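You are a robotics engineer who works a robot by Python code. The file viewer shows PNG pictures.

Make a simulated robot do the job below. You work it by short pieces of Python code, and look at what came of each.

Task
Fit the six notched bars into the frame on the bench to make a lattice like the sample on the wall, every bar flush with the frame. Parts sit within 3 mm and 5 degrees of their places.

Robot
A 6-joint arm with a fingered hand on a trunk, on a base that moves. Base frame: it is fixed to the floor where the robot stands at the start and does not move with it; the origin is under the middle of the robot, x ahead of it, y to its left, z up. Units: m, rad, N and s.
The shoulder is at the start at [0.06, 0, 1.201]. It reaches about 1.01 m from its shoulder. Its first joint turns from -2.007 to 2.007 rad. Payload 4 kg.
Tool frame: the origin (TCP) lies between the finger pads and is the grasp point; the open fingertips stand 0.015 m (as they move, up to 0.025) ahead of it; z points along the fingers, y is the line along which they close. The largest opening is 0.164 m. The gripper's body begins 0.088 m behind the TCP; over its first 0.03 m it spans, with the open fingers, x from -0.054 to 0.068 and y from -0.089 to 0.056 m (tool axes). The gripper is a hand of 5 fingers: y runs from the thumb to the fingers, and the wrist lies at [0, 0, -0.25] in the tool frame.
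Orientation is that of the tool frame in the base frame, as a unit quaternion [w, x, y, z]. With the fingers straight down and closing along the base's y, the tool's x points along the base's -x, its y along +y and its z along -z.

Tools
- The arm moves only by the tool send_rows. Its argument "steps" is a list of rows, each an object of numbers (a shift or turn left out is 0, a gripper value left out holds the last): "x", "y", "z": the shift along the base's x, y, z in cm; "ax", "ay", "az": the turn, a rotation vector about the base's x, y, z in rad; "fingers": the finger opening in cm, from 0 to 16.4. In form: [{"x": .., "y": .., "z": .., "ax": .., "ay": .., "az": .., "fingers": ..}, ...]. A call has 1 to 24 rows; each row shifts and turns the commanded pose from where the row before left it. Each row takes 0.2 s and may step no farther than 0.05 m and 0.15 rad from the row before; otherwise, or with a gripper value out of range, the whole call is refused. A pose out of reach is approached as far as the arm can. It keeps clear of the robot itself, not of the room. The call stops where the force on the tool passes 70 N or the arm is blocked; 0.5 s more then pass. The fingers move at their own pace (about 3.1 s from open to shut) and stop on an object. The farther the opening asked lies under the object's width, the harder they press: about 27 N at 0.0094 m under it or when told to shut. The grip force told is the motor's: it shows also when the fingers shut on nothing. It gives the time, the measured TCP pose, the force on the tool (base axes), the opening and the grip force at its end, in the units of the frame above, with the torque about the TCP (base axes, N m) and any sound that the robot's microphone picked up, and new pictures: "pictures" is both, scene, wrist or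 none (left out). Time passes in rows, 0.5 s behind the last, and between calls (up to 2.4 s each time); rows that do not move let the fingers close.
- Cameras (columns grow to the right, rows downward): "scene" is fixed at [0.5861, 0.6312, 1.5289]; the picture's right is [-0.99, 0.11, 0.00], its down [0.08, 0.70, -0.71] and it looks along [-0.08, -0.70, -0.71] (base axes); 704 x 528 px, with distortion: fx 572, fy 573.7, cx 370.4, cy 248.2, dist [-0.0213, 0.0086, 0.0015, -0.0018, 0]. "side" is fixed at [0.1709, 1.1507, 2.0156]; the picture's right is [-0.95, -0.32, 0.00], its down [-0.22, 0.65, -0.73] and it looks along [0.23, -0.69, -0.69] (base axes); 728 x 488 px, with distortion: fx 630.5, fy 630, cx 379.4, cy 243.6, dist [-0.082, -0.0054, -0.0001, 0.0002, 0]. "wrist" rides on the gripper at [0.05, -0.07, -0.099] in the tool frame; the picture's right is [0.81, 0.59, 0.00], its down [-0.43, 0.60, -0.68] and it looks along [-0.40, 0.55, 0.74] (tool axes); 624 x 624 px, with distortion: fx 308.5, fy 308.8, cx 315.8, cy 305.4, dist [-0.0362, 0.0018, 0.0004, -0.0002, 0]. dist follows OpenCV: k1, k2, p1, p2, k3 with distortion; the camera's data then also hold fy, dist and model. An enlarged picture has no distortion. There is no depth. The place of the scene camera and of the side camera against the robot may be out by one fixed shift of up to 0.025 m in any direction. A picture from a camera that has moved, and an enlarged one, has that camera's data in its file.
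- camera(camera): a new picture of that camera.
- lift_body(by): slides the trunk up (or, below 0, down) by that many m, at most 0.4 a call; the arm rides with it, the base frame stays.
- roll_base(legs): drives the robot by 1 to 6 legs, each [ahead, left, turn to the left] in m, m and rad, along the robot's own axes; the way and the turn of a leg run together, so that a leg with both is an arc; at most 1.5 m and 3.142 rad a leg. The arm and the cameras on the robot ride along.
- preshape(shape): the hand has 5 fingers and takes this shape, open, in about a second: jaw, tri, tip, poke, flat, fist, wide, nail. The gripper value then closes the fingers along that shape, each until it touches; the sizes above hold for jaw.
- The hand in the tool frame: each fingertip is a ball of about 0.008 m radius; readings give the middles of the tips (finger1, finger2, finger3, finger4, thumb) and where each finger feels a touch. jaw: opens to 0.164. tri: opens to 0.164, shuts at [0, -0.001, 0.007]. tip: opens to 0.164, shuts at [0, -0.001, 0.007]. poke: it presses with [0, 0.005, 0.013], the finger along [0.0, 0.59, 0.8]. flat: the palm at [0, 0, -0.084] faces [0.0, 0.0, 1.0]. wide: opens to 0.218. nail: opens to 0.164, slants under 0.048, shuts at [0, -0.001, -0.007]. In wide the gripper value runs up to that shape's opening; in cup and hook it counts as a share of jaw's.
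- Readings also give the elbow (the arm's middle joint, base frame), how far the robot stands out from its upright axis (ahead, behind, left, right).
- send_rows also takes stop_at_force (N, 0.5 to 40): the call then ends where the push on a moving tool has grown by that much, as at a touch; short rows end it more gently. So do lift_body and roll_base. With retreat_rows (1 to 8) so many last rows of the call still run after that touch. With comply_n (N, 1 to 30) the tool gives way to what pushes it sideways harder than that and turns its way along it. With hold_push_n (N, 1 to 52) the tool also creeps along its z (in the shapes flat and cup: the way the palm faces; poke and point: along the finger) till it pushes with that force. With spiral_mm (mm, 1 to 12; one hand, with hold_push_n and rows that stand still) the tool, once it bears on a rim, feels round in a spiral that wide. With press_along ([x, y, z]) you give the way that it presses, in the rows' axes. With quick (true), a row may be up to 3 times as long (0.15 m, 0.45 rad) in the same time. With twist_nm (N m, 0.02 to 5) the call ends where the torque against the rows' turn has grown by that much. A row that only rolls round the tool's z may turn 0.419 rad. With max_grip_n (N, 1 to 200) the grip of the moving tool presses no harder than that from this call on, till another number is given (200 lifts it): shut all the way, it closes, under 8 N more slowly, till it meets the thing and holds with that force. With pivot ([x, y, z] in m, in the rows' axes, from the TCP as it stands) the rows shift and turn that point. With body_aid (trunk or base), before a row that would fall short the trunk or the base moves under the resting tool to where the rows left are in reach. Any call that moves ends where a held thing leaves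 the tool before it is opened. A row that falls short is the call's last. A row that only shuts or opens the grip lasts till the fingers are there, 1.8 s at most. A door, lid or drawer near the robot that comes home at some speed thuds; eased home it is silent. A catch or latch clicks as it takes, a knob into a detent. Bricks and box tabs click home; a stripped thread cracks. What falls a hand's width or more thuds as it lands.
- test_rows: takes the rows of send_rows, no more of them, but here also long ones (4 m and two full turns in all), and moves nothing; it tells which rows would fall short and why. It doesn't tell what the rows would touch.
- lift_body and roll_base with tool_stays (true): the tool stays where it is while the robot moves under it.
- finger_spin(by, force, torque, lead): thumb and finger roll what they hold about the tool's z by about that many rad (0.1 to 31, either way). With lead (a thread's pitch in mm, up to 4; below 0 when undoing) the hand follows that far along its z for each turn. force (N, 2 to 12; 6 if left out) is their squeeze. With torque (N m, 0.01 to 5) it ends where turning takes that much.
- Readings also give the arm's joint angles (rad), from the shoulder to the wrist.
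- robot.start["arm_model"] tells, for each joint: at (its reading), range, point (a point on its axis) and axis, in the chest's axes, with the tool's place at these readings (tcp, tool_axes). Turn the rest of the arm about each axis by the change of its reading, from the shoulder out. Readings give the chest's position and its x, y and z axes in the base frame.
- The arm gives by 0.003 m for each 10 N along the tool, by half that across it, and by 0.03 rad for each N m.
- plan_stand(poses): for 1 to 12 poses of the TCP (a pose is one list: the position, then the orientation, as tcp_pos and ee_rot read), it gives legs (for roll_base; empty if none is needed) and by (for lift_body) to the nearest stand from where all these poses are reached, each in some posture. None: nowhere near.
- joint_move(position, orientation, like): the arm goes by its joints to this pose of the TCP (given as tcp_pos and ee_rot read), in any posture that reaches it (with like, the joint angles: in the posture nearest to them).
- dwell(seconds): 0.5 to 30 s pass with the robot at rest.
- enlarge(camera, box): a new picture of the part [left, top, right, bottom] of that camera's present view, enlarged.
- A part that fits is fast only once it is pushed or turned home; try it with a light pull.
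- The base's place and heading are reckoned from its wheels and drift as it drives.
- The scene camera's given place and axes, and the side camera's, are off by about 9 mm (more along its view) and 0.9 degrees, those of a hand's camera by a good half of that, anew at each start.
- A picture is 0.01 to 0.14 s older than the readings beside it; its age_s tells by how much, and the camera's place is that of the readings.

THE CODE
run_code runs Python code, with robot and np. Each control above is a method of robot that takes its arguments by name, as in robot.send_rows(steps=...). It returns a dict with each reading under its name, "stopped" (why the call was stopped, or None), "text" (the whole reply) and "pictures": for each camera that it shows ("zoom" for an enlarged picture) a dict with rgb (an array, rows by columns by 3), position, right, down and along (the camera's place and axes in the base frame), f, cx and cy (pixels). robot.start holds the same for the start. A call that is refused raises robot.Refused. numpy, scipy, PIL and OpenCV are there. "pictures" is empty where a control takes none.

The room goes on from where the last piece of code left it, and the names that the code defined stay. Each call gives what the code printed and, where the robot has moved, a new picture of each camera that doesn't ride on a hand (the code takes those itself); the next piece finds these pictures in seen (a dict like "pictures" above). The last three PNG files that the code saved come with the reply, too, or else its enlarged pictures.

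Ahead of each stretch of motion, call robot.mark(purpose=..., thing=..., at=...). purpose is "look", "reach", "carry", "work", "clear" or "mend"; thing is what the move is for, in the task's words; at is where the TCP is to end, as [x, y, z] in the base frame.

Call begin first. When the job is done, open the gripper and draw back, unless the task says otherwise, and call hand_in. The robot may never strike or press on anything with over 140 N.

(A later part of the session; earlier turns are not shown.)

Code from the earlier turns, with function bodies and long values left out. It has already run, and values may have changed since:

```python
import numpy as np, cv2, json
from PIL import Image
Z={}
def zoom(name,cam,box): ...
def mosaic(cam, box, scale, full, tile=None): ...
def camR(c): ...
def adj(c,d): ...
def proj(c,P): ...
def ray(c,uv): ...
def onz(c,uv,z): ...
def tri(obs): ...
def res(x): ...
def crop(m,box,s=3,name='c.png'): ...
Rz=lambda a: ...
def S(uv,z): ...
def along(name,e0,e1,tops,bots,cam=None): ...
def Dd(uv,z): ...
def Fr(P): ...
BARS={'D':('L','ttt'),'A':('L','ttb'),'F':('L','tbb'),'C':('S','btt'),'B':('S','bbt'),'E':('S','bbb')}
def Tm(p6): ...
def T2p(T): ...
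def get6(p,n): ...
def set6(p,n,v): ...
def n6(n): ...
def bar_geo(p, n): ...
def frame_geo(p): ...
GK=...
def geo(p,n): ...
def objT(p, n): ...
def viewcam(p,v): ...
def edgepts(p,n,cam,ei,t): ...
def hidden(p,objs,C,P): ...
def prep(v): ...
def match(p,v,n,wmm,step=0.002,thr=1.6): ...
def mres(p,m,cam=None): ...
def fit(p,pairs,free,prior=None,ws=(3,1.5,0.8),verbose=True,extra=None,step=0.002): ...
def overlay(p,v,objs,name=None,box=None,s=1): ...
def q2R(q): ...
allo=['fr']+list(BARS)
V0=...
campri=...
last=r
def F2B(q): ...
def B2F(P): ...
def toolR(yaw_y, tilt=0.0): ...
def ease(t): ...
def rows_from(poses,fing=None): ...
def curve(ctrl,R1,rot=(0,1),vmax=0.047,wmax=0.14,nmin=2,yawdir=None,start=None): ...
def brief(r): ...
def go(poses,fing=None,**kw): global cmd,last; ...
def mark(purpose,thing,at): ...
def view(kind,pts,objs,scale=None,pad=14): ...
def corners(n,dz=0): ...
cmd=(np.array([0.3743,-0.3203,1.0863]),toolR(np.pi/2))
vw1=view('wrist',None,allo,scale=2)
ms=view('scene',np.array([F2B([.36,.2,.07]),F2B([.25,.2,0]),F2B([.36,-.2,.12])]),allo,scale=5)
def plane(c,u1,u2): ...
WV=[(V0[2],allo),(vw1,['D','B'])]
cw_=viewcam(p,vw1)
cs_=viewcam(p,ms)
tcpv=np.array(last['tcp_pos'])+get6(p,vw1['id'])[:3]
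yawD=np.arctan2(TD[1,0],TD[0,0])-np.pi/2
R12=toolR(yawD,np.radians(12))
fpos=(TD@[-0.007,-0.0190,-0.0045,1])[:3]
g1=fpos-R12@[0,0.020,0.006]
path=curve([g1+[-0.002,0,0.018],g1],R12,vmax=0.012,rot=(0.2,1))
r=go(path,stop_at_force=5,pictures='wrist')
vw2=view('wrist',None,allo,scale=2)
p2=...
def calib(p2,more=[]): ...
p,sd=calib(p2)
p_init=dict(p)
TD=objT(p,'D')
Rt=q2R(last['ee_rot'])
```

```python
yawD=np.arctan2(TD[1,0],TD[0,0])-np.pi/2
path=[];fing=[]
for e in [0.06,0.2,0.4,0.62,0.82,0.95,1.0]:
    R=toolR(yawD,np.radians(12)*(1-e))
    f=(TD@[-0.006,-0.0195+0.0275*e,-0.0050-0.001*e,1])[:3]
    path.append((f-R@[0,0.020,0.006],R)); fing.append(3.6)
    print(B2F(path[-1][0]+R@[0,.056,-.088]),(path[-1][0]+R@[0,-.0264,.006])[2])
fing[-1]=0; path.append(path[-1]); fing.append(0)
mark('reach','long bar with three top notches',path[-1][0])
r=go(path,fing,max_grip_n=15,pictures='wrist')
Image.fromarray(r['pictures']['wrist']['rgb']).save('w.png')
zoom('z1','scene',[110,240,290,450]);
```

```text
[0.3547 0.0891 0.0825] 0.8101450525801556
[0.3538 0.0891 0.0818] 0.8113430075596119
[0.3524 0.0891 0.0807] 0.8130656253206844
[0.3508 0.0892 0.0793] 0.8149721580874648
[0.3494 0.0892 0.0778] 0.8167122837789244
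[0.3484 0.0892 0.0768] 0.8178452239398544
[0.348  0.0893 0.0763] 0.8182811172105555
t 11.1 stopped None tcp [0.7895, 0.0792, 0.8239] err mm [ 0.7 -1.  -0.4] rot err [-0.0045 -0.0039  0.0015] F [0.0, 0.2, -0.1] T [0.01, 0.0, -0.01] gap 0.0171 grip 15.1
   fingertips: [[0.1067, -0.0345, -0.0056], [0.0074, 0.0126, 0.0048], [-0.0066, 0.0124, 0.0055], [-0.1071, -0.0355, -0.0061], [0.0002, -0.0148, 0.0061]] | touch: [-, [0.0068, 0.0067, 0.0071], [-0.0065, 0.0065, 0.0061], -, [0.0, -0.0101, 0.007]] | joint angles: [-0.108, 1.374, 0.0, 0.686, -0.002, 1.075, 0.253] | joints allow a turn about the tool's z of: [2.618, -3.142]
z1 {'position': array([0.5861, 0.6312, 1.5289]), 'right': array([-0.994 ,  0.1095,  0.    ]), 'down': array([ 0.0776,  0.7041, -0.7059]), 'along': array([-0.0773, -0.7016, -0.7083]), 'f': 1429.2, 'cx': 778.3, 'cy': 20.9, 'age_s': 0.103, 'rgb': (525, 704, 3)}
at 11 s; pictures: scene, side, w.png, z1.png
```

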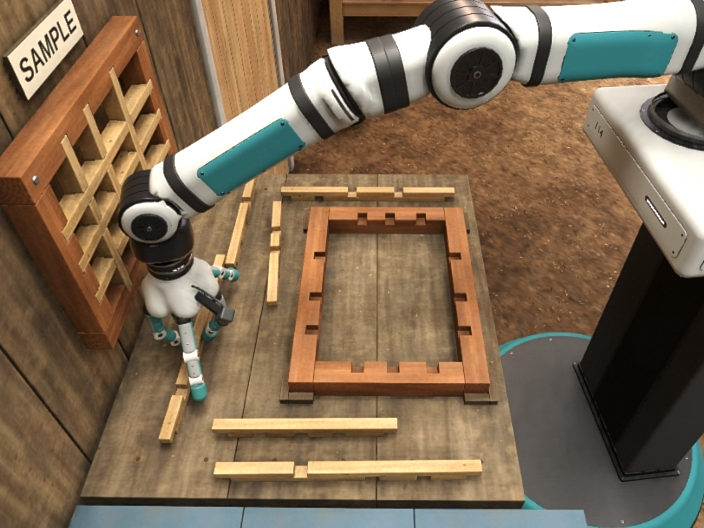

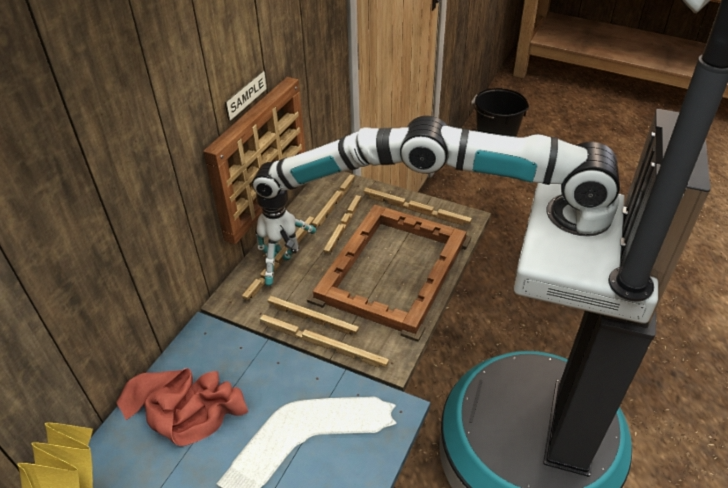

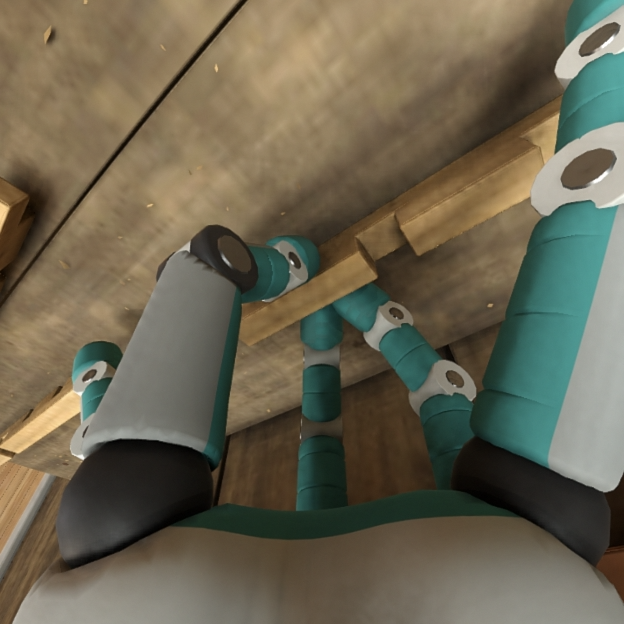

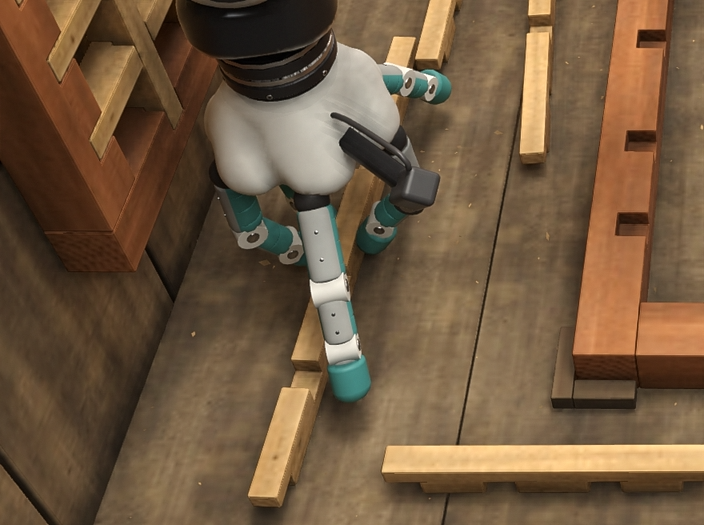

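```python
def TCP(r=None):
    r=r or last;T=np.eye(4);T[:3,:3]=q2R(r['ee_rot']);T[:3,3]=r['tcp_pos'];return T
def CMD():
    T=np.eye(4);T[:3,:3]=cmd[1];T[:3,3]=cmd[0];return T
def setT(p,n,T): set6(p,n,T2p(np.linalg.inv(objT(p,'fr'))@T))
def measure(n,ws=(3,1.5,.8,.6),refs=None,kinds=('scene','side','wrist'),show=True,recam=True):
    global p,MV
    pts=corners(n)
    MV=[view(kd,None if kd=='wrist' else pts,allo,scale={'scene':5,'side':5,'wrist':2}[kd],pad=22) for kd in kinds]
    q=dict(p);free=n6(n);pri={a:(q[a],0.01 if i<3 else 0.05) for i,a in enumerate(free)};pairs=[(v,n) for v in MV]
    for v in MV:
        ids=n6(v['id'])
        if v['kind']=='wrist':
            set6(q,v['id'],np.zeros(6));free=free+ids;pri.update({a:(0,0.001 if i<3 else .005) for i,a in enumerate(ids)})
            pairs+=[(v,o) for o in (refs if refs is not None else [o for o in allo if o!=n])]
    q,sd=fit(q,pairs,free,pri,ws=ws)
    p=q;print(n,'pose mm/mrad',np.round(get6(p,n)*1000,2),'sd',np.round([sd[a]*1000 for a in n6(n)],2))
    for v in MV:
        if v['kind']=='wrist': print('wrist dev',np.round(get6(p,v['id'])*1000,1))
    if show:
        ims=[overlay(p,v,[n]) for v in MV];h=900
        ims=[cv2.resize(i,None,fx=min(h/i.shape[0],900/i.shape[1]),fy=min(h/i.shape[0],900/i.shape[1]),interpolation=cv2.INTER_AREA) for i in ims]
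        H=max(i.shape[0] for i in ims)
        Image.fromarray(np.hstack([np.pad(i,((0,H-i.shape[0]),(0,0),(0,0))) for i in ims])).save('m.png')
    return objT(p,n)
T=objT(p,'D').copy(); T[:3,3]=(TCP()@[0.006,-0.0017,0,1])[:3]; T[2,3]=0.8243; setT(p,'D',T)
T=measure('D',ws=(4,2,1,.6))
G=np.linalg.inv(TCP())@T; print(G)
```

```text
sc4/D 152/174 0.06mm | si5/D 148/166 0.09mm | wr6/D 79/86 0.06mm | wr6/C 13/17 0.02mm | wr6/B 73/81 0.04mm
D pose mm/mrad [ 290.5    96.51  -10.88  -23.09    3.44 1543.78] sd [0.19 0.29 0.39 9.21 1.61 0.98]
wrist dev [-0.5 -0.5  0.1  1.7  0.6 -0.6]
[[ 1.      0.0047 -0.0003  0.0068]
 [ 0.0047 -0.9998 -0.0185 -0.0024]
 [-0.0004  0.0185 -0.9998 -0.0012]
 [ 0.      0.      0.      1.    ]]
at 11 s; pictures: none, as the robot has not moved
```

View /workdir/runs/start0/m.png

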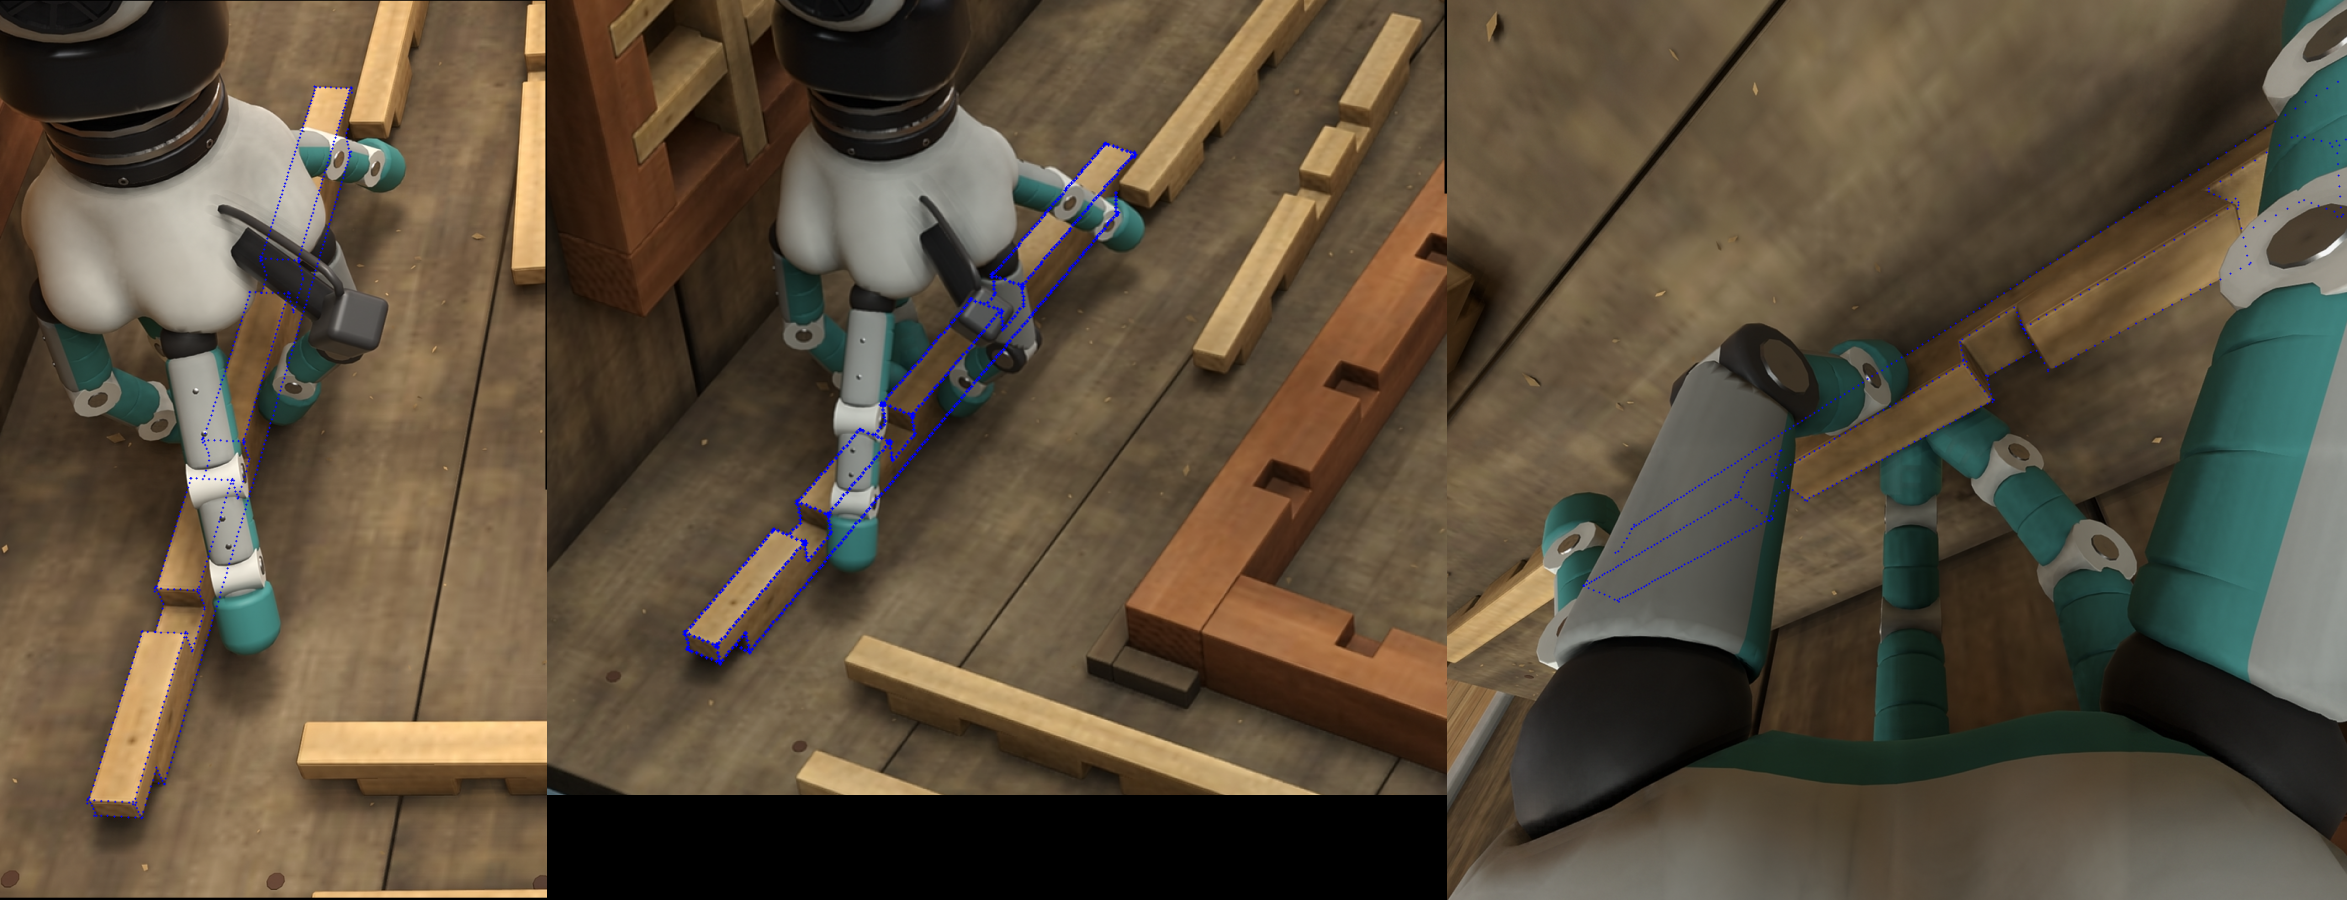

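```python
SLOT={'D':('u0',0),'A':('u1',0),'F':('u2',0),'C':('v2',1),'B':('v1',1),'E':('v0',1)}
def slot6(n,z=0):
    a,k_=SLOT[n]
    return np.array([p[a],0,z,0,0,np.pi/2]) if k_==0 else np.array([0,p[a],z,0,0,0])
def slotT(n,z=0): return objT(p,'fr')@Tm(slot6(n,z))
def err(n):
    d=get6(p,n)-slot6(n);d[5]=(d[5]+np.pi)%(2*np.pi)-np.pi;L=p['Ll'] if SLOT[n][1]==0 else p['Ls']
    Ti=np.linalg.inv(slotT(n))@objT(p,n)
    print(n,'ends (along,across,height) mm',np.round(((Ti@[-L,0,-0.012,1])[:3]-[-L,0,-0.012])*1000,2),np.round(((Ti@[L,0,-0.012,1])[:3]-[L,0,-0.012])*1000,2),'roll',round(d[3],3))
    return d
Tt=slotT('D',0.028)@np.linalg.inv(G)
P1=Tt[:3,3];Pc=cmd[0]
path=curve([Pc+[0,0,0.07],Pc+[-0.03,0,0.11],P1+[0.03,0,0.06],P1+[0,0,0.045],P1],Tt[:3,:3],rot=(0.2,0.8))
for P,R in path: print(B2F(P))
mark('carry','long bar with three top notches',(slotT('D')@np.linalg.inv(G))[:3,3])
r=go(path)
setT(p,'D',TCP()@G)
T=measure('D'); err('D'); G1=np.linalg.inv(TCP())@T; print(G1)
```

```text
[ 0.2919  0.0906 -0.0064]
[0.2903 0.0903 0.0092]
[0.2797 0.0877 0.0329]
[0.2513 0.0802 0.0545]
[0.2111 0.069  0.0679]
[0.1692 0.0571 0.0749]
[0.1269 0.045  0.0782]
[0.0845 0.0329 0.0788]
[0.0421 0.0208 0.0767]
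[0.0001 0.009  0.0712]
[-0.0341 -0.0004  0.0616]
[-0.0546 -0.0057  0.0467]
[-0.0595 -0.0067  0.032 ]
[-0.0597 -0.0068  0.0267]
t 12.6 stopped stopped in row 6: the held thing left the tool; the commanded pose is now the measured one tcp [0.7534, 0.0738, 0.8837] err mm [0. 0. 0.] rot err [0. 0. 0.] F [-0.5, 0.5, -0.2] T [0.0, 0.04, -0.01] gap 0.0057 grip 0.1
   fingertips: [[0.1093, -0.0367, -0.0077], [0.0072, 0.0079, 0.0067], [-0.0071, 0.0079, 0.0071], [-0.1112, -0.0365, -0.0088], [-0.0003, -0.0105, 0.0064]] | joint angles: [-0.106, 1.107, 0.0, 1.033, -0.002, 1.0, 0.251] | joints allow a turn about the tool's z of: [2.618, -3.142] | stopped in row 6: the held thing left the tool; the commanded pose is now the measured one
sc7/D 42/209 0.20mm | si8/D 63/209 0.35mm | wr9/D 21/107 0.18mm | wr9/fr 18/21 0.04mm | wr9/C 75/93 0.14mm | wr9/B 46/56 0.19mm
D pose mm/mrad [ 254.9    86.98   49.38   -5.54   18.9  1539.48] sd [ 0.27  0.36  0.55 13.26  3.52  1.72]
wrist dev [-0.3  0.3  0.4  2.   1.5 -0.5]
D ends (along,across,height) mm [  86.86 -311.82   52.57] [  86.63 -322.4    46.19] roll -0.006
[[ 0.9999  0.0061  0.016   0.0069]
 [ 0.0063 -0.9999 -0.008  -0.0028]
 [ 0.016   0.0081 -0.9998 -0.0016]
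 [ 0.      0.      0.      1.    ]]
at 13 s; pictures: scene, side
```

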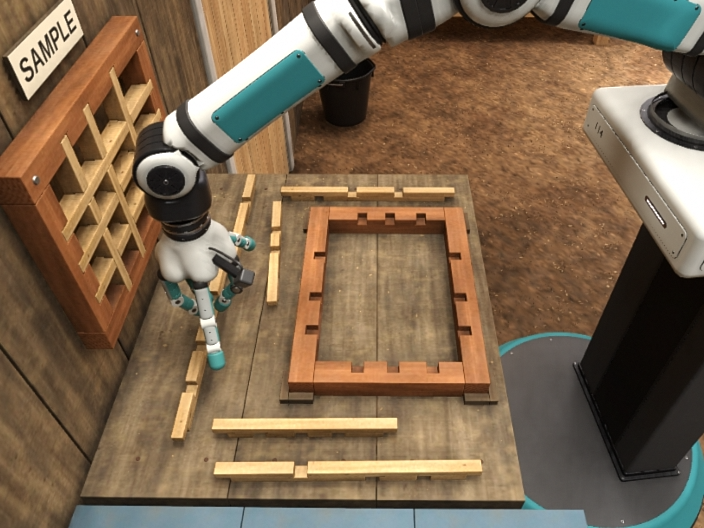

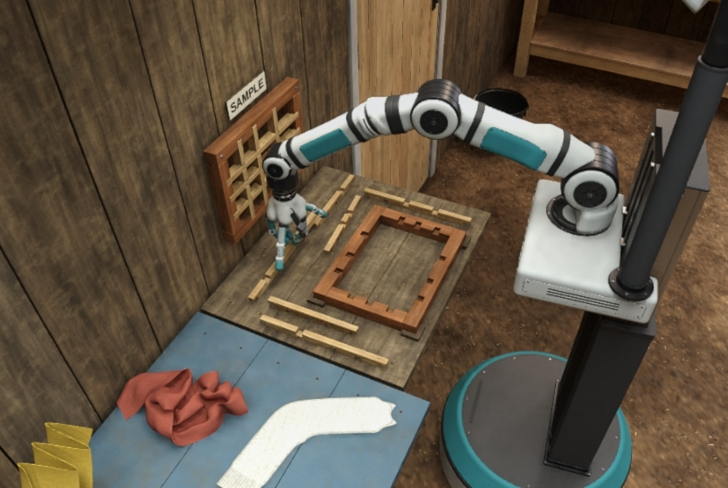

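```python
print(last['text'])
zoom('z1','scene',[140,165,320,450]); zoom('z2','side',[235,165,375,310]);
Image.fromarray(MV[2]['cam']['rgb']).save('w2.png')
```

```text
t: 12.6
tcp_pos: [0.7534, 0.0738, 0.8837]
ee_rot: [0.0, 0.756, 0.654, -0.002]
wrist_force: [-0.5, 0.5, -0.2]
wrist_torque: [0.0, 0.04, -0.01]
finger_gap: 0.0057
grasp_force: 0.1
shape: tri
fingertips: [[0.1093, -0.0367, -0.0077], [0.0072, 0.0079, 0.0067], [-0.0071, 0.0079, 0.0071], [-0.1112, -0.0365, -0.0088], [-0.0003, -0.0105, 0.0064]]
joint angles: [-0.106, 1.107, 0.0, 1.033, -0.002, 1.0, 0.251]
elbow: [0.3905, 0.0344, 1.326]
joints allow a turn about the tool's z of: [2.618, -3.142]
trunk travel left (down, up): [-0.729, 0.261]
robot x, y, heading: [0.0022, 0.0018, 0.005]
stands out: [0.812, 0.308, 0.308, 0.308]
chest position: [0.0048, 0.0013, 1.1994]
chest axes: [[1.0, -0.0001, -0.0041], [0.0001, 1.0, -0.0014], [0.0041, 0.0014, 1.0]]
stopped in row 6: the held thing left the tool; the commanded pose is now the measured one
z1 {'position': array([0.5861, 0.6312, 1.5289]), 'right': array([-0.994 ,  0.1095,  0.    ]), 'down': array([ 0.0776,  0.7041, -0.7059]), 'along': array([-0.0773, -0.7016, -0.7083]), 'f': 1053.9, 'cx': 610.9, 'cy': 153.3, 'age_s': 0.097, 'rgb': (525, 704, 3)}
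z2 {'position': array([0.1709, 1.1507, 2.0156]), 'right': array([-0.9483, -0.3173,  0.    ]), 'down': array([-0.2182,  0.6521, -0.7261]), 'along': array([ 0.2304, -0.6885, -0.6876]), 'f': 2096.0, 'cx': 612.7, 'cy': 263.0, 'age_s': 0.081, 'rgb': (485, 728, 3)}
at 13 s; pictures: z1.png, z2.png, w2.png
```

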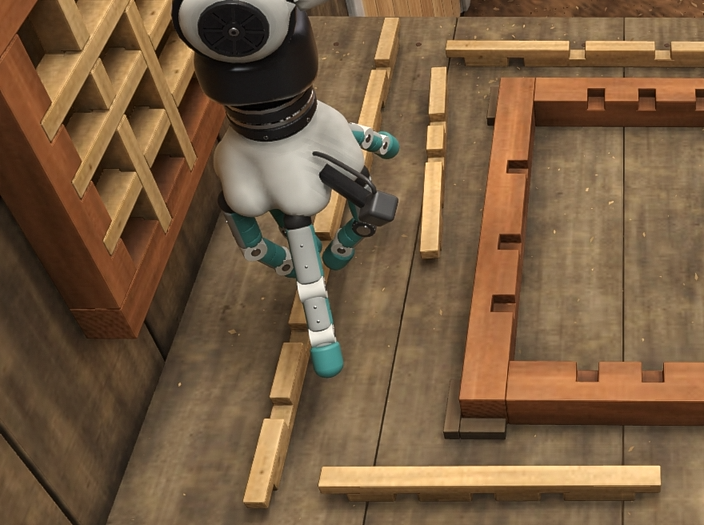

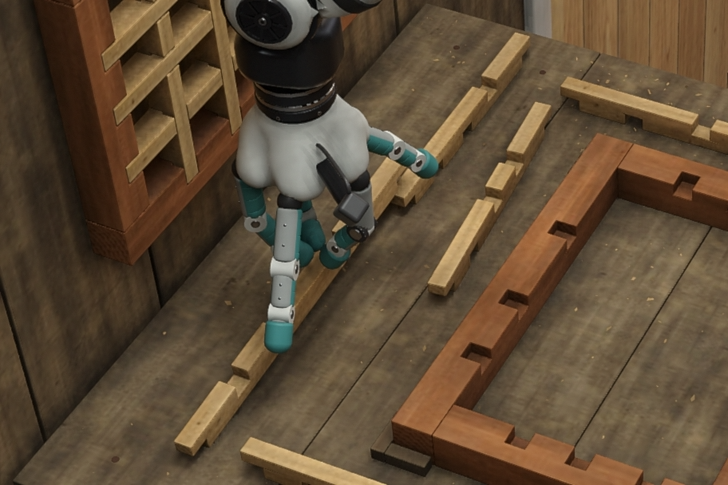

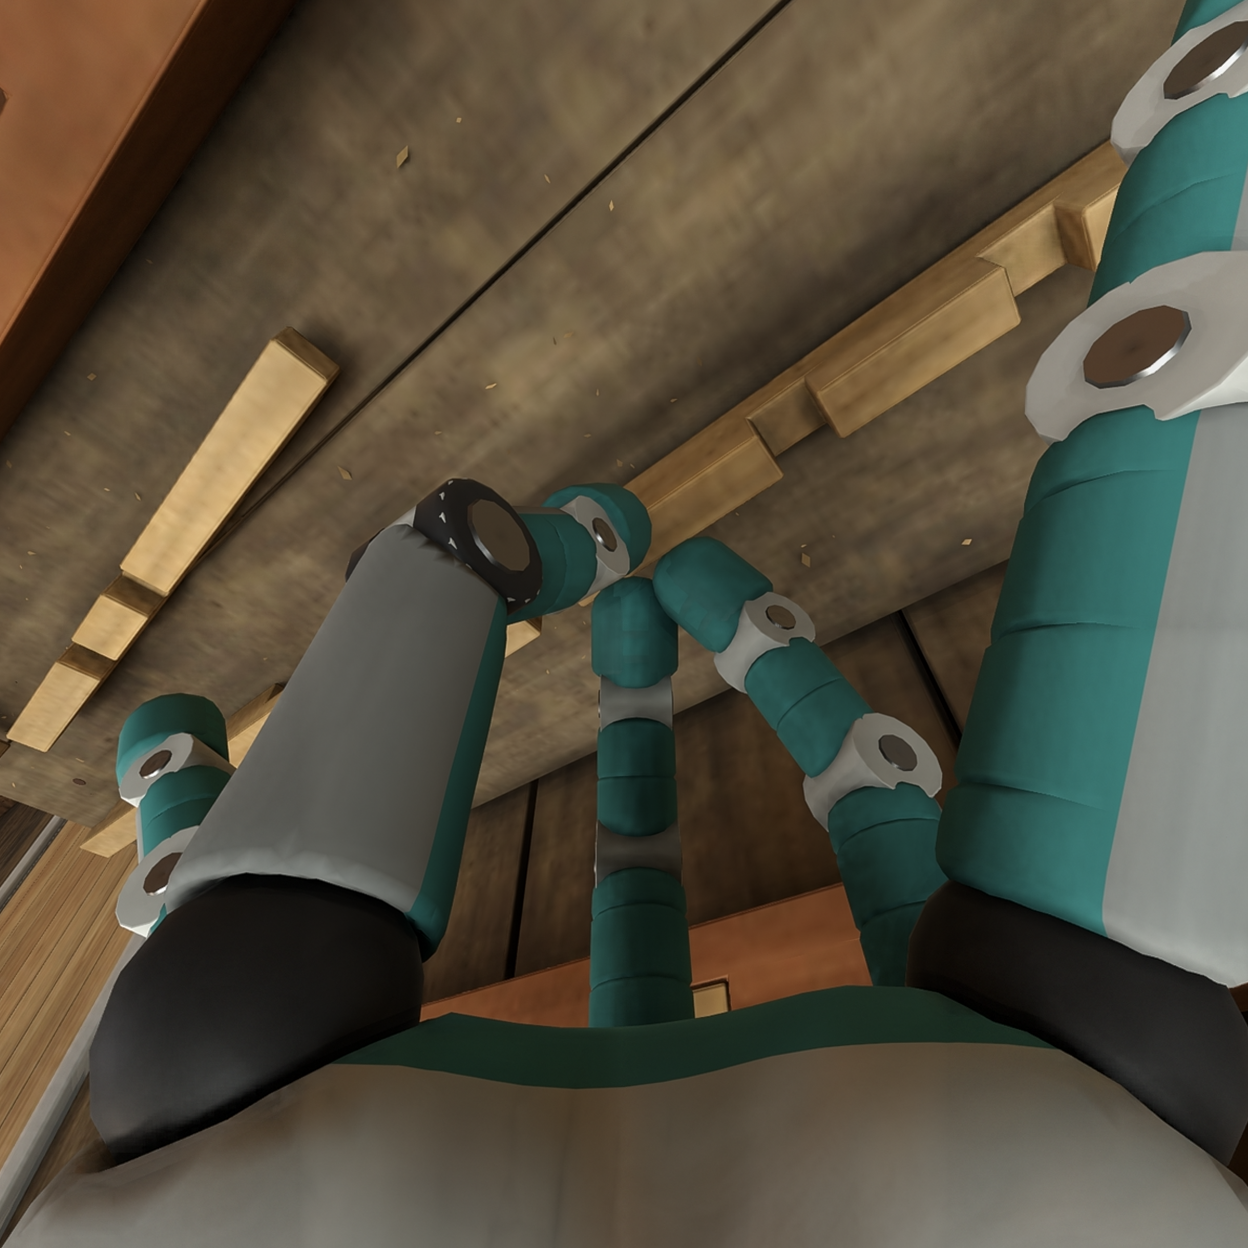

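```python
pts=np.vstack([corners('B'),[F2B([.28,.27,-.02]),F2B([.30,.27,0]),F2B([.25,.27,0])]])
MV=[view('scene',pts,allo,scale=5),view('side',pts,allo,scale=5),MV[2]]
best=[]
e1=B2F(onz(viewcam(p,MV[0]),proj(viewcam(p,MV[0]),onz(adj(Z['z1'],get6(p,'cscene')),(254,501),0.8243))[0],0.8243)); print(e1)
q=dict(p); set6(q,'D',[e1[0]-0.0,e1[1]-0.1687,-0.0117,0,0,np.pi/2]); set6(q,MV[2]['id'],np.zeros(6))
q,sd=fit(q,[(v,'D') for v in MV],['D.x','D.y','D.rz'],ws=(6,4,2,1))
q,sd=fit(q,[(v,'B') for v in MV[:2]],['B.x','B.y','B.rz'],ws=(4,2,1))
q,sd=fit(q,[(v,o) for v in MV for o in 'DB']+[(MV[2],'C')],n6('D')+n6('B')+n6(MV[2]['id']),ws=(1,.7))
print(get6(q,'D'),get6(q,'B'),get6(p_init,'B'),get6(q,MV[2]['id']))
a=overlay(q,MV[0],['D','B']);b=overlay(q,MV[1],['D','B'])
Image.fromarray(a).save('o1.png');Image.fromarray(b).save('o2.png')
```

```text
[ 0.2783  0.2624 -0.0116]
sc10/D 94/189 0.40mm | si11/D 77/175 0.39mm | wr9/D 38/125 0.21mm
sc10/B 139/153 0.12mm | si11/B 174/197 0.10mm
sc10/D 75/189 0.17mm | sc10/B 139/154 0.11mm | si11/D 87/175 0.43mm | si11/B 178/188 0.07mm | wr9/D 27/124 0.18mm | wr9/B 51/62 0.07mm | wr9/C 72/93 0.10mm
[ 0.2779  0.0937 -0.0108  0.0329  0.0022  1.5618] [ 0.2683 -0.1745 -0.0114  0.01   -0.0005 -1.5647] [ 0.2684 -0.1747 -0.0116  0.      0.     -1.5667] [-0.0022  0.0003  0.0008  0.0025 -0.0064  0.0013]
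at 13 s; pictures: o1.png, o2.png
```

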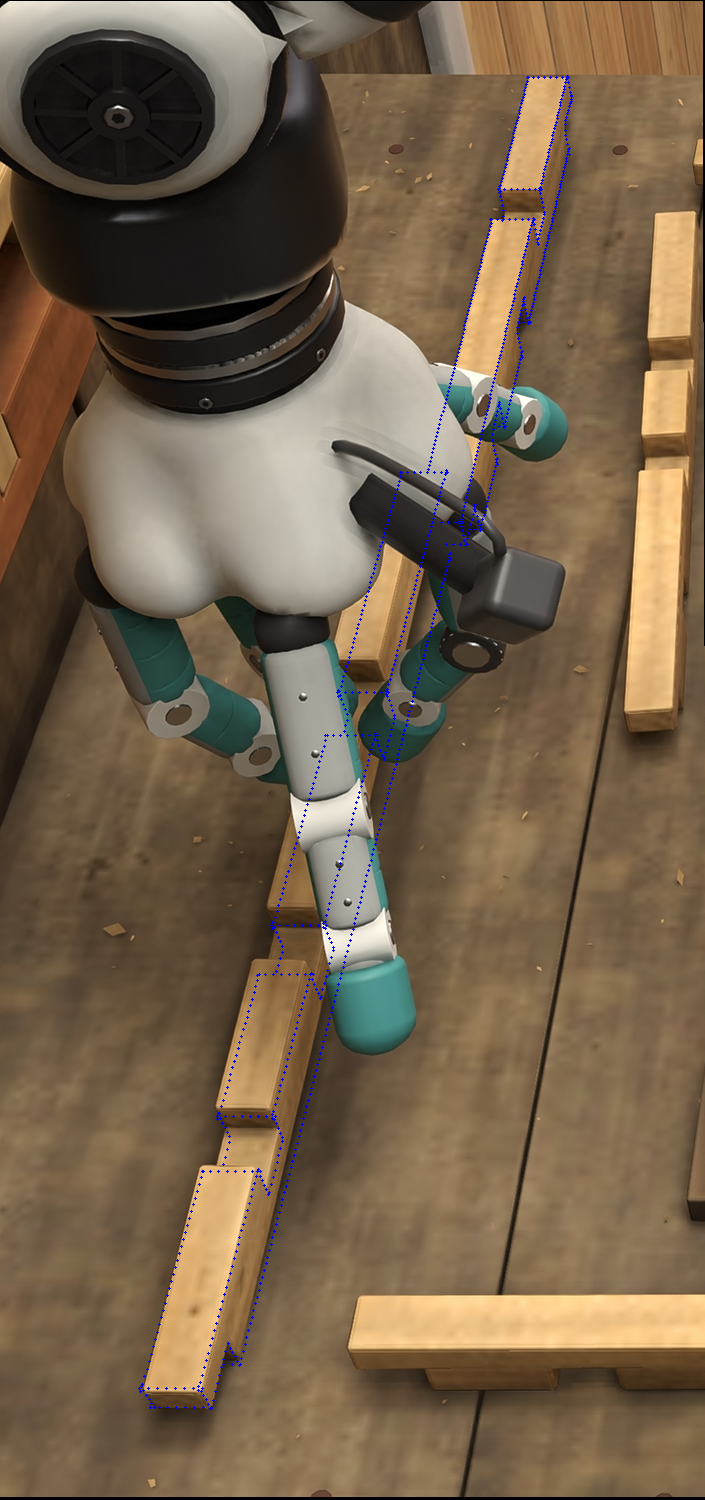

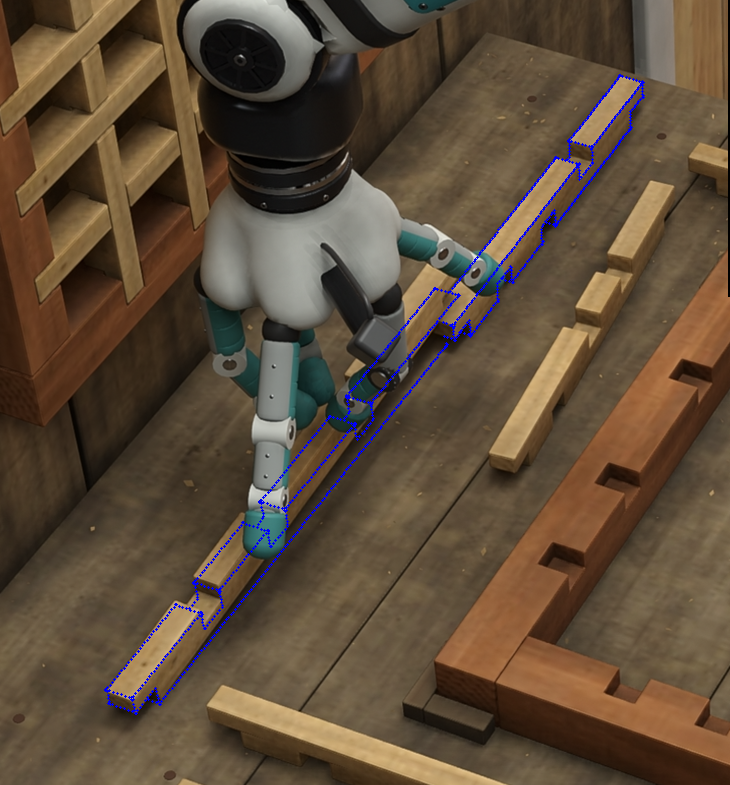

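```python
set6(q,'B',get6(p_init,'B'));set6(q,MV[2]['id'],np.zeros(6))
set6(q,'D',[0.2783,0.0945,-0.0117+0.0058,0,0.039,np.pi/2])
q,sd=fit(q,[(v,'D') for v in MV],n6('D'),{'D.rx':(0,.02)},ws=(4,2,1))
q,sd=fit(q,[(v,o) for v in MV for o in 'DB']+[(MV[2],'C')],n6('D')+n6('B')+n6(MV[2]['id']),ws=(1,.7))
print(get6(q,'D'),get6(q,'B'),get6(p_init,'B'),get6(q,MV[2]['id']))
b=overlay(q,MV[1],['D','B'],'o2.png',box=(80,200,560,740),s=2)
```

```text
sc10/D 209/224 0.14mm | si11/D 182/203 0.07mm | wr9/D 128/143 0.15mm
sc10/D 209/227 0.08mm | sc10/B 136/154 0.12mm | si11/D 194/211 0.05mm | si11/B 175/189 0.08mm | wr9/D 133/146 0.05mm | wr9/B 49/61 0.09mm | wr9/C 65/93 0.09mm
[ 0.2773  0.0947  0.0011 -0.0047  0.081   1.5595] [ 0.2683 -0.1747 -0.0115  0.0108 -0.0001 -1.5647] [ 0.2684 -0.1747 -0.0116  0.      0.     -1.5667] [-0.0014  0.0004  0.001   0.003  -0.0036  0.0004]
at 13 s; pictures: o2.png
```

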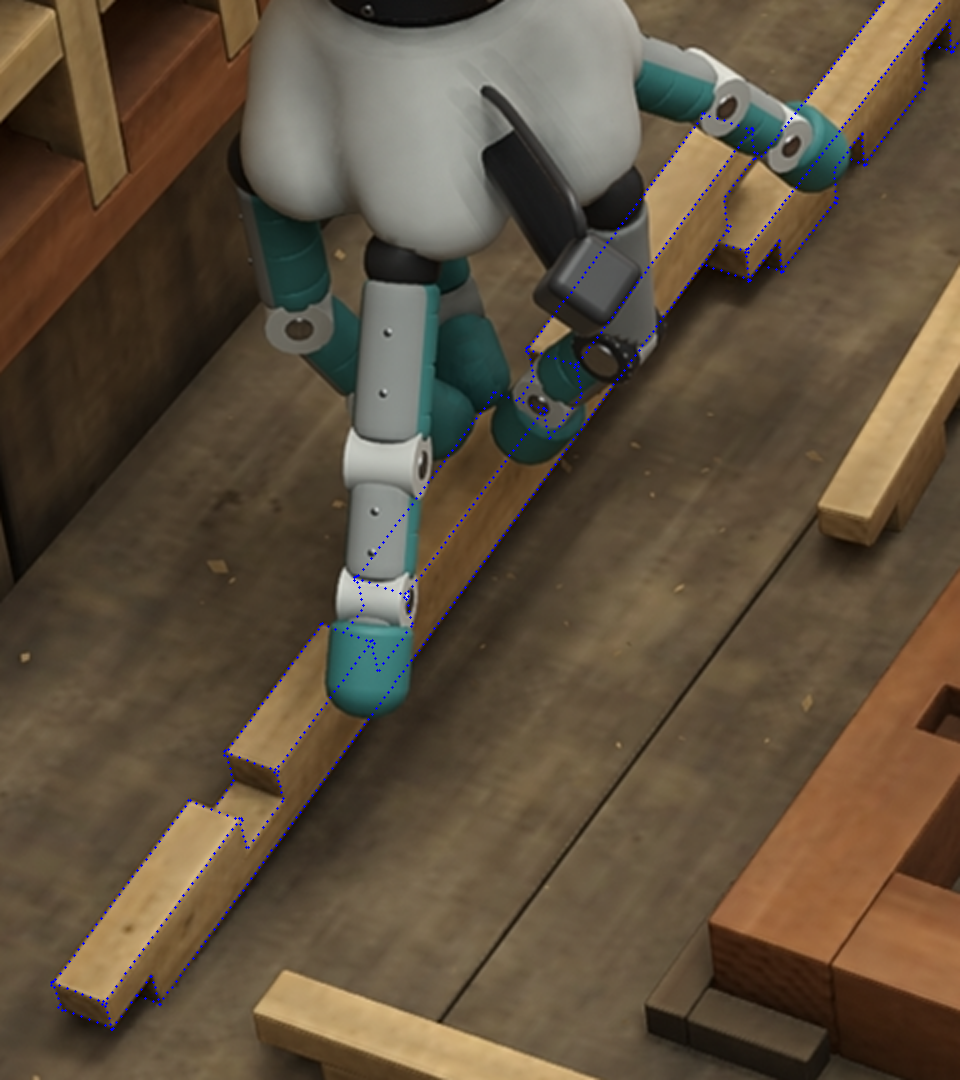

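```python
p=q; set6(p,'B',[*get6(q,'B')[:2],-0.0116,0,0,get6(q,'B')[5]])
def graspT(n,s,depth,flip=False):
    # tool pose that takes bar n at s along it, tips 'depth' under its top; tool x = bar x (or -x)
    sg=-1 if flip else 1
    T=np.eye(4);T[:3,:3]=np.diag([sg,-sg,-1.]);T[:3,3]=np.array([s,0,-depth])-T[:3,:3]@[0,-0.0022,0.006]
    return objT(p,n)@T
p['D.rx']=0
Tg=graspT('D',-0.003,0.0105); Pg=Tg[:3,3]; Rg=Tg[:3,:3]
mark('mend','long bar with three top notches',Pg)
path=curve([Pg-Rg[:,2]*0.055,Pg-Rg[:,2]*0.03,Pg],Rg,vmax=0.012,rot=(0,0.6))
for P,R in path: print(B2F(P))
r=go(path+[path[-1]],[3.6]*len(path)+[0],max_grip_n=12)
w_a=robot.camera(camera='wrist')['pictures']['wrist']
T=measure('D',ws=(3,1.5,.7),show=False,refs=['B','C']); G=np.linalg.inv(TCP())@T; print(G)
Image.fromarray(w_a['rgb']).save('w.png')
```

```text
[0.2592 0.0812 0.048 ]
[0.2641 0.0846 0.048 ]
[0.2715 0.0896 0.0446]
[0.2766 0.0924 0.0357]
[0.2786 0.0929 0.0252]
[0.2793 0.0926 0.0145]
[0.2795 0.0919 0.0048]
[ 0.2795  0.0914 -0.0012]
[ 0.2795  0.0913 -0.0031]
t 16.3 stopped None tcp [0.7759, 0.0832, 0.8344] err mm [-0.6  0.8  1.6] rot err [ 0.0016 -0.0026  0.0003] F [-0.1, 0.1, 0.8] T [0.02, 0.02, -0.01] gap 0.0153 grip 11.8
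   fingertips: [[0.1011, -0.0325, -0.0011], [0.0084, 0.0119, 0.006], [-0.0082, 0.0119, 0.0062], [-0.1042, -0.0341, -0.0042], [0.0004, -0.0147, 0.0055]] | touch: [-, [0.0084, 0.0065, 0.0055], [-0.0081, 0.0061, 0.006], -, [-0.0003, -0.0101, 0.0065]] | joint angles: [-0.141, 1.318, 0.0, 0.768, -0.086, 1.075, 0.312] | joints allow a turn about the tool's z of: [2.618, -3.316]
sc12/D 192/205 0.09mm | si13/D 204/223 0.08mm | wr14/D 87/99 0.05mm | wr14/B 108/120 0.10mm | wr14/C 81/91 0.08mm
D pose mm/mrad [ 277.51   94.55    1.65  -34.86   77.71 1555.8 ] sd [0.2  0.31 0.44 6.12 1.68 0.81]
wrist dev [ 0.4 -0.7  0.8  4.1 -0.6 -1.3]
[[ 1.      0.0053 -0.0013  0.0022]
 [ 0.0052 -0.9995 -0.0322 -0.0013]
 [-0.0014  0.0322 -0.9995 -0.0034]
 [ 0.      0.      0.      1.    ]]
at 16 s; pictures: scene, side, w.png
```

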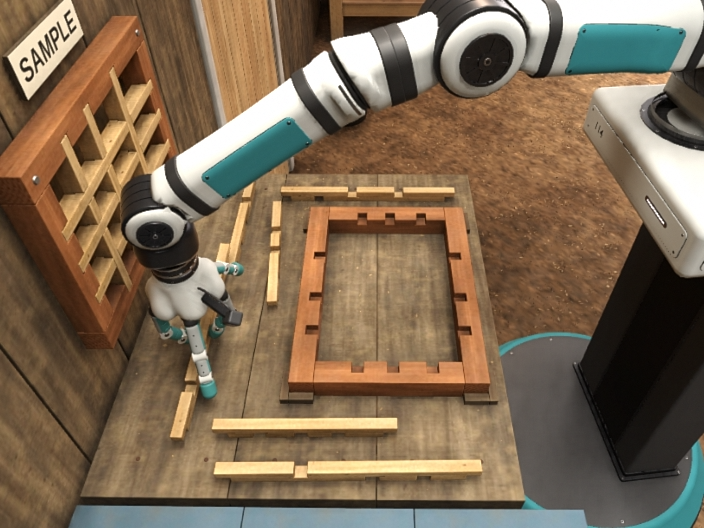

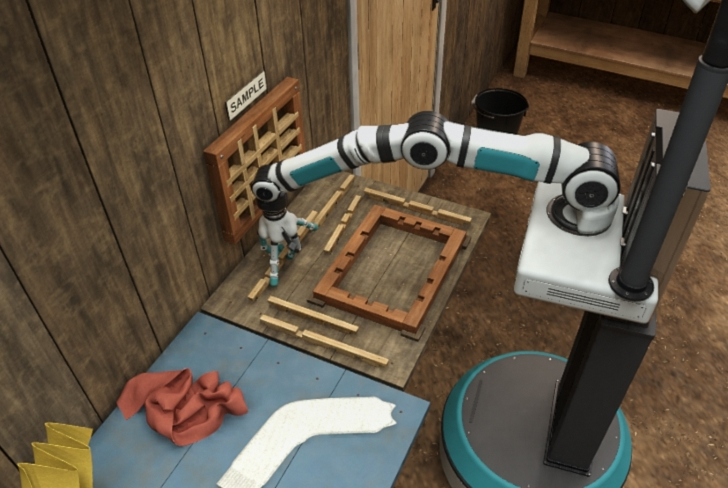

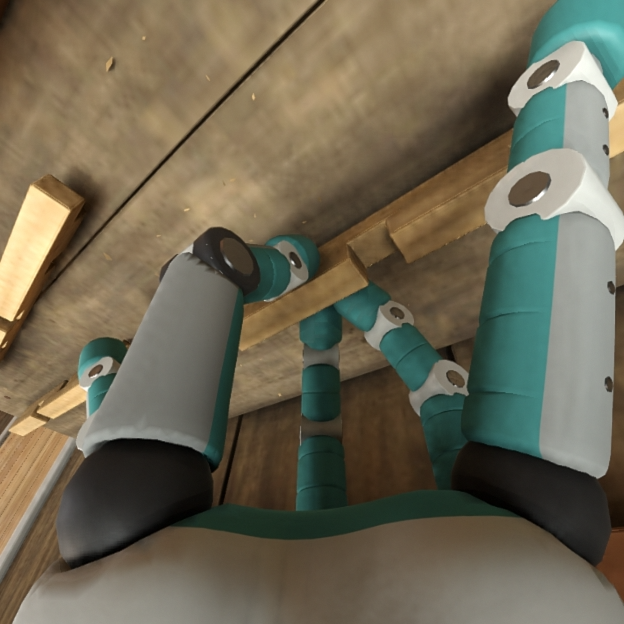

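```python
r=robot.dwell(seconds=1.0); last=r; brief(r)
w_b=robot.camera(camera='wrist')['pictures']['wrist']
Image.fromarray(np.hstack([w_a['rgb'],w_b['rgb']])).save('w.png')
```

```text
t 17.3 stopped None tcp [0.776, 0.0832, 0.8345] err mm [-0.5  0.8  1.7] rot err [ 0.0016 -0.0026  0.0003] F [0.0, 0.3, -0.4] T [-0.02, 0.0, -0.01] gap 0.0145 grip 11.6
   mean force: [-0.14, -0.1, -0.23] | fingertips: [[0.0976, -0.0312, 0.0012], [0.0084, 0.0119, 0.006], [-0.0082, 0.0119, 0.0062], [-0.0895, -0.0288, 0.0047], [0.0004, -0.0147, 0.0055]] | touch: [-, [0.0085, 0.0057, 0.0065], [-0.0082, 0.0062, 0.0056], -, [-0.0002, -0.0096, 0.0066]] | joint angles: [-0.141, 1.318, 0.0, 0.768, -0.086, 1.075, 0.312]
at 17 s; pictures: scene, side, w.png
```

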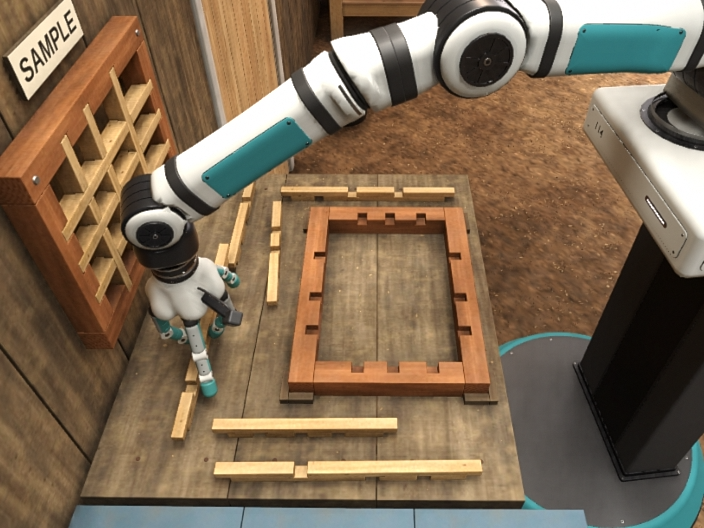

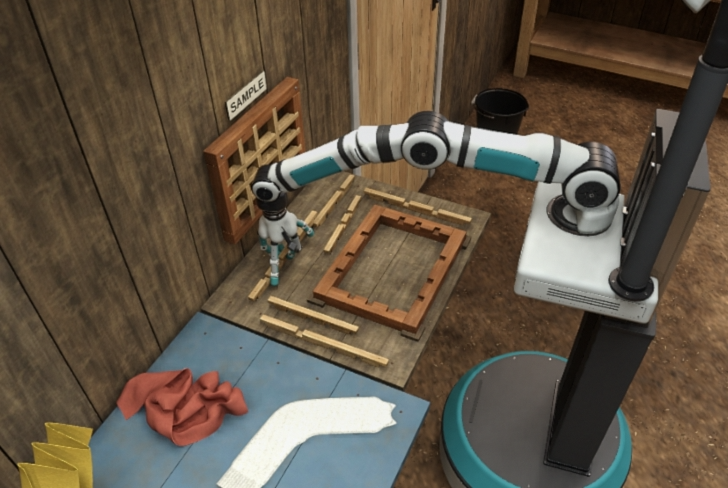

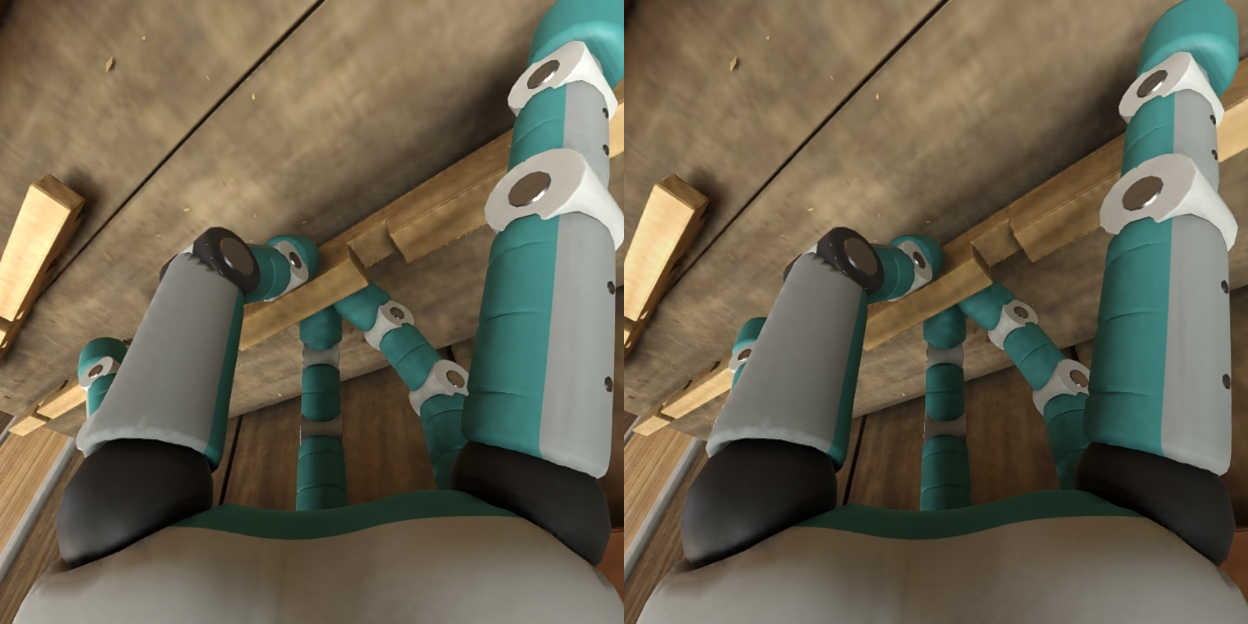

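```python
r=robot.dwell(seconds=1.0); last=r; brief(r)
w_b=robot.camera(camera='wrist')['pictures']['wrist']
r=robot.dwell(seconds=1.0); last=r; brief(r)
w_c=robot.camera(camera='wrist')['pictures']['wrist']
Image.fromarray(np.hstack([w_b['rgb'],w_c['rgb']])).save('w.png')
```

```text
t 18.3 stopped None tcp [0.7759, 0.0832, 0.8345] err mm [-0.6  0.8  1.7] rot err [ 0.0016 -0.0026  0.0003] F [-0.8, -0.2, 0.5] T [0.0, -0.02, -0.03] gap 0.0144 grip 12.0
   mean force: [-0.26, 0.2, 0.0] | fingertips: [[0.0944, -0.0313, 0.0028], [0.0084, 0.0119, 0.006], [-0.0082, 0.0119, 0.0062], [-0.0895, -0.0288, 0.0047], [0.0004, -0.0147, 0.0055]] | touch: [-, [0.0083, 0.0063, 0.0062], [-0.0078, 0.0062, 0.0059], -, [-0.0003, -0.0101, 0.0058]] | joint angles: [-0.141, 1.318, 0.0, 0.768, -0.086, 1.075, 0.312]
t 19.3 stopped None tcp [0.776, 0.0832, 0.8345] err mm [-0.5  0.8  1.7] rot err [ 0.0016 -0.0026  0.0003] F [0.0, -0.4, 0.0] T [-0.01, -0.01, 0.02] gap 0.0154 grip 12.2
   mean force: [0.11, -0.1, -0.05] | fingertips: [[0.0944, -0.0313, 0.0028], [0.0079, 0.0105, 0.0065], [-0.0081, 0.0116, 0.0059], [-0.0895, -0.0288, 0.0047], [0.0001, -0.0149, 0.0068]] | touch: [-, [0.0077, 0.0058, 0.0069], [-0.0078, 0.0061, 0.006], -, [-0.0003, -0.0103, 0.0063]] | joint angles: [-0.141, 1.318, 0.0, 0.768, -0.086, 1.075, 0.312]
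at 19 s; pictures: scene, side, w.png
```

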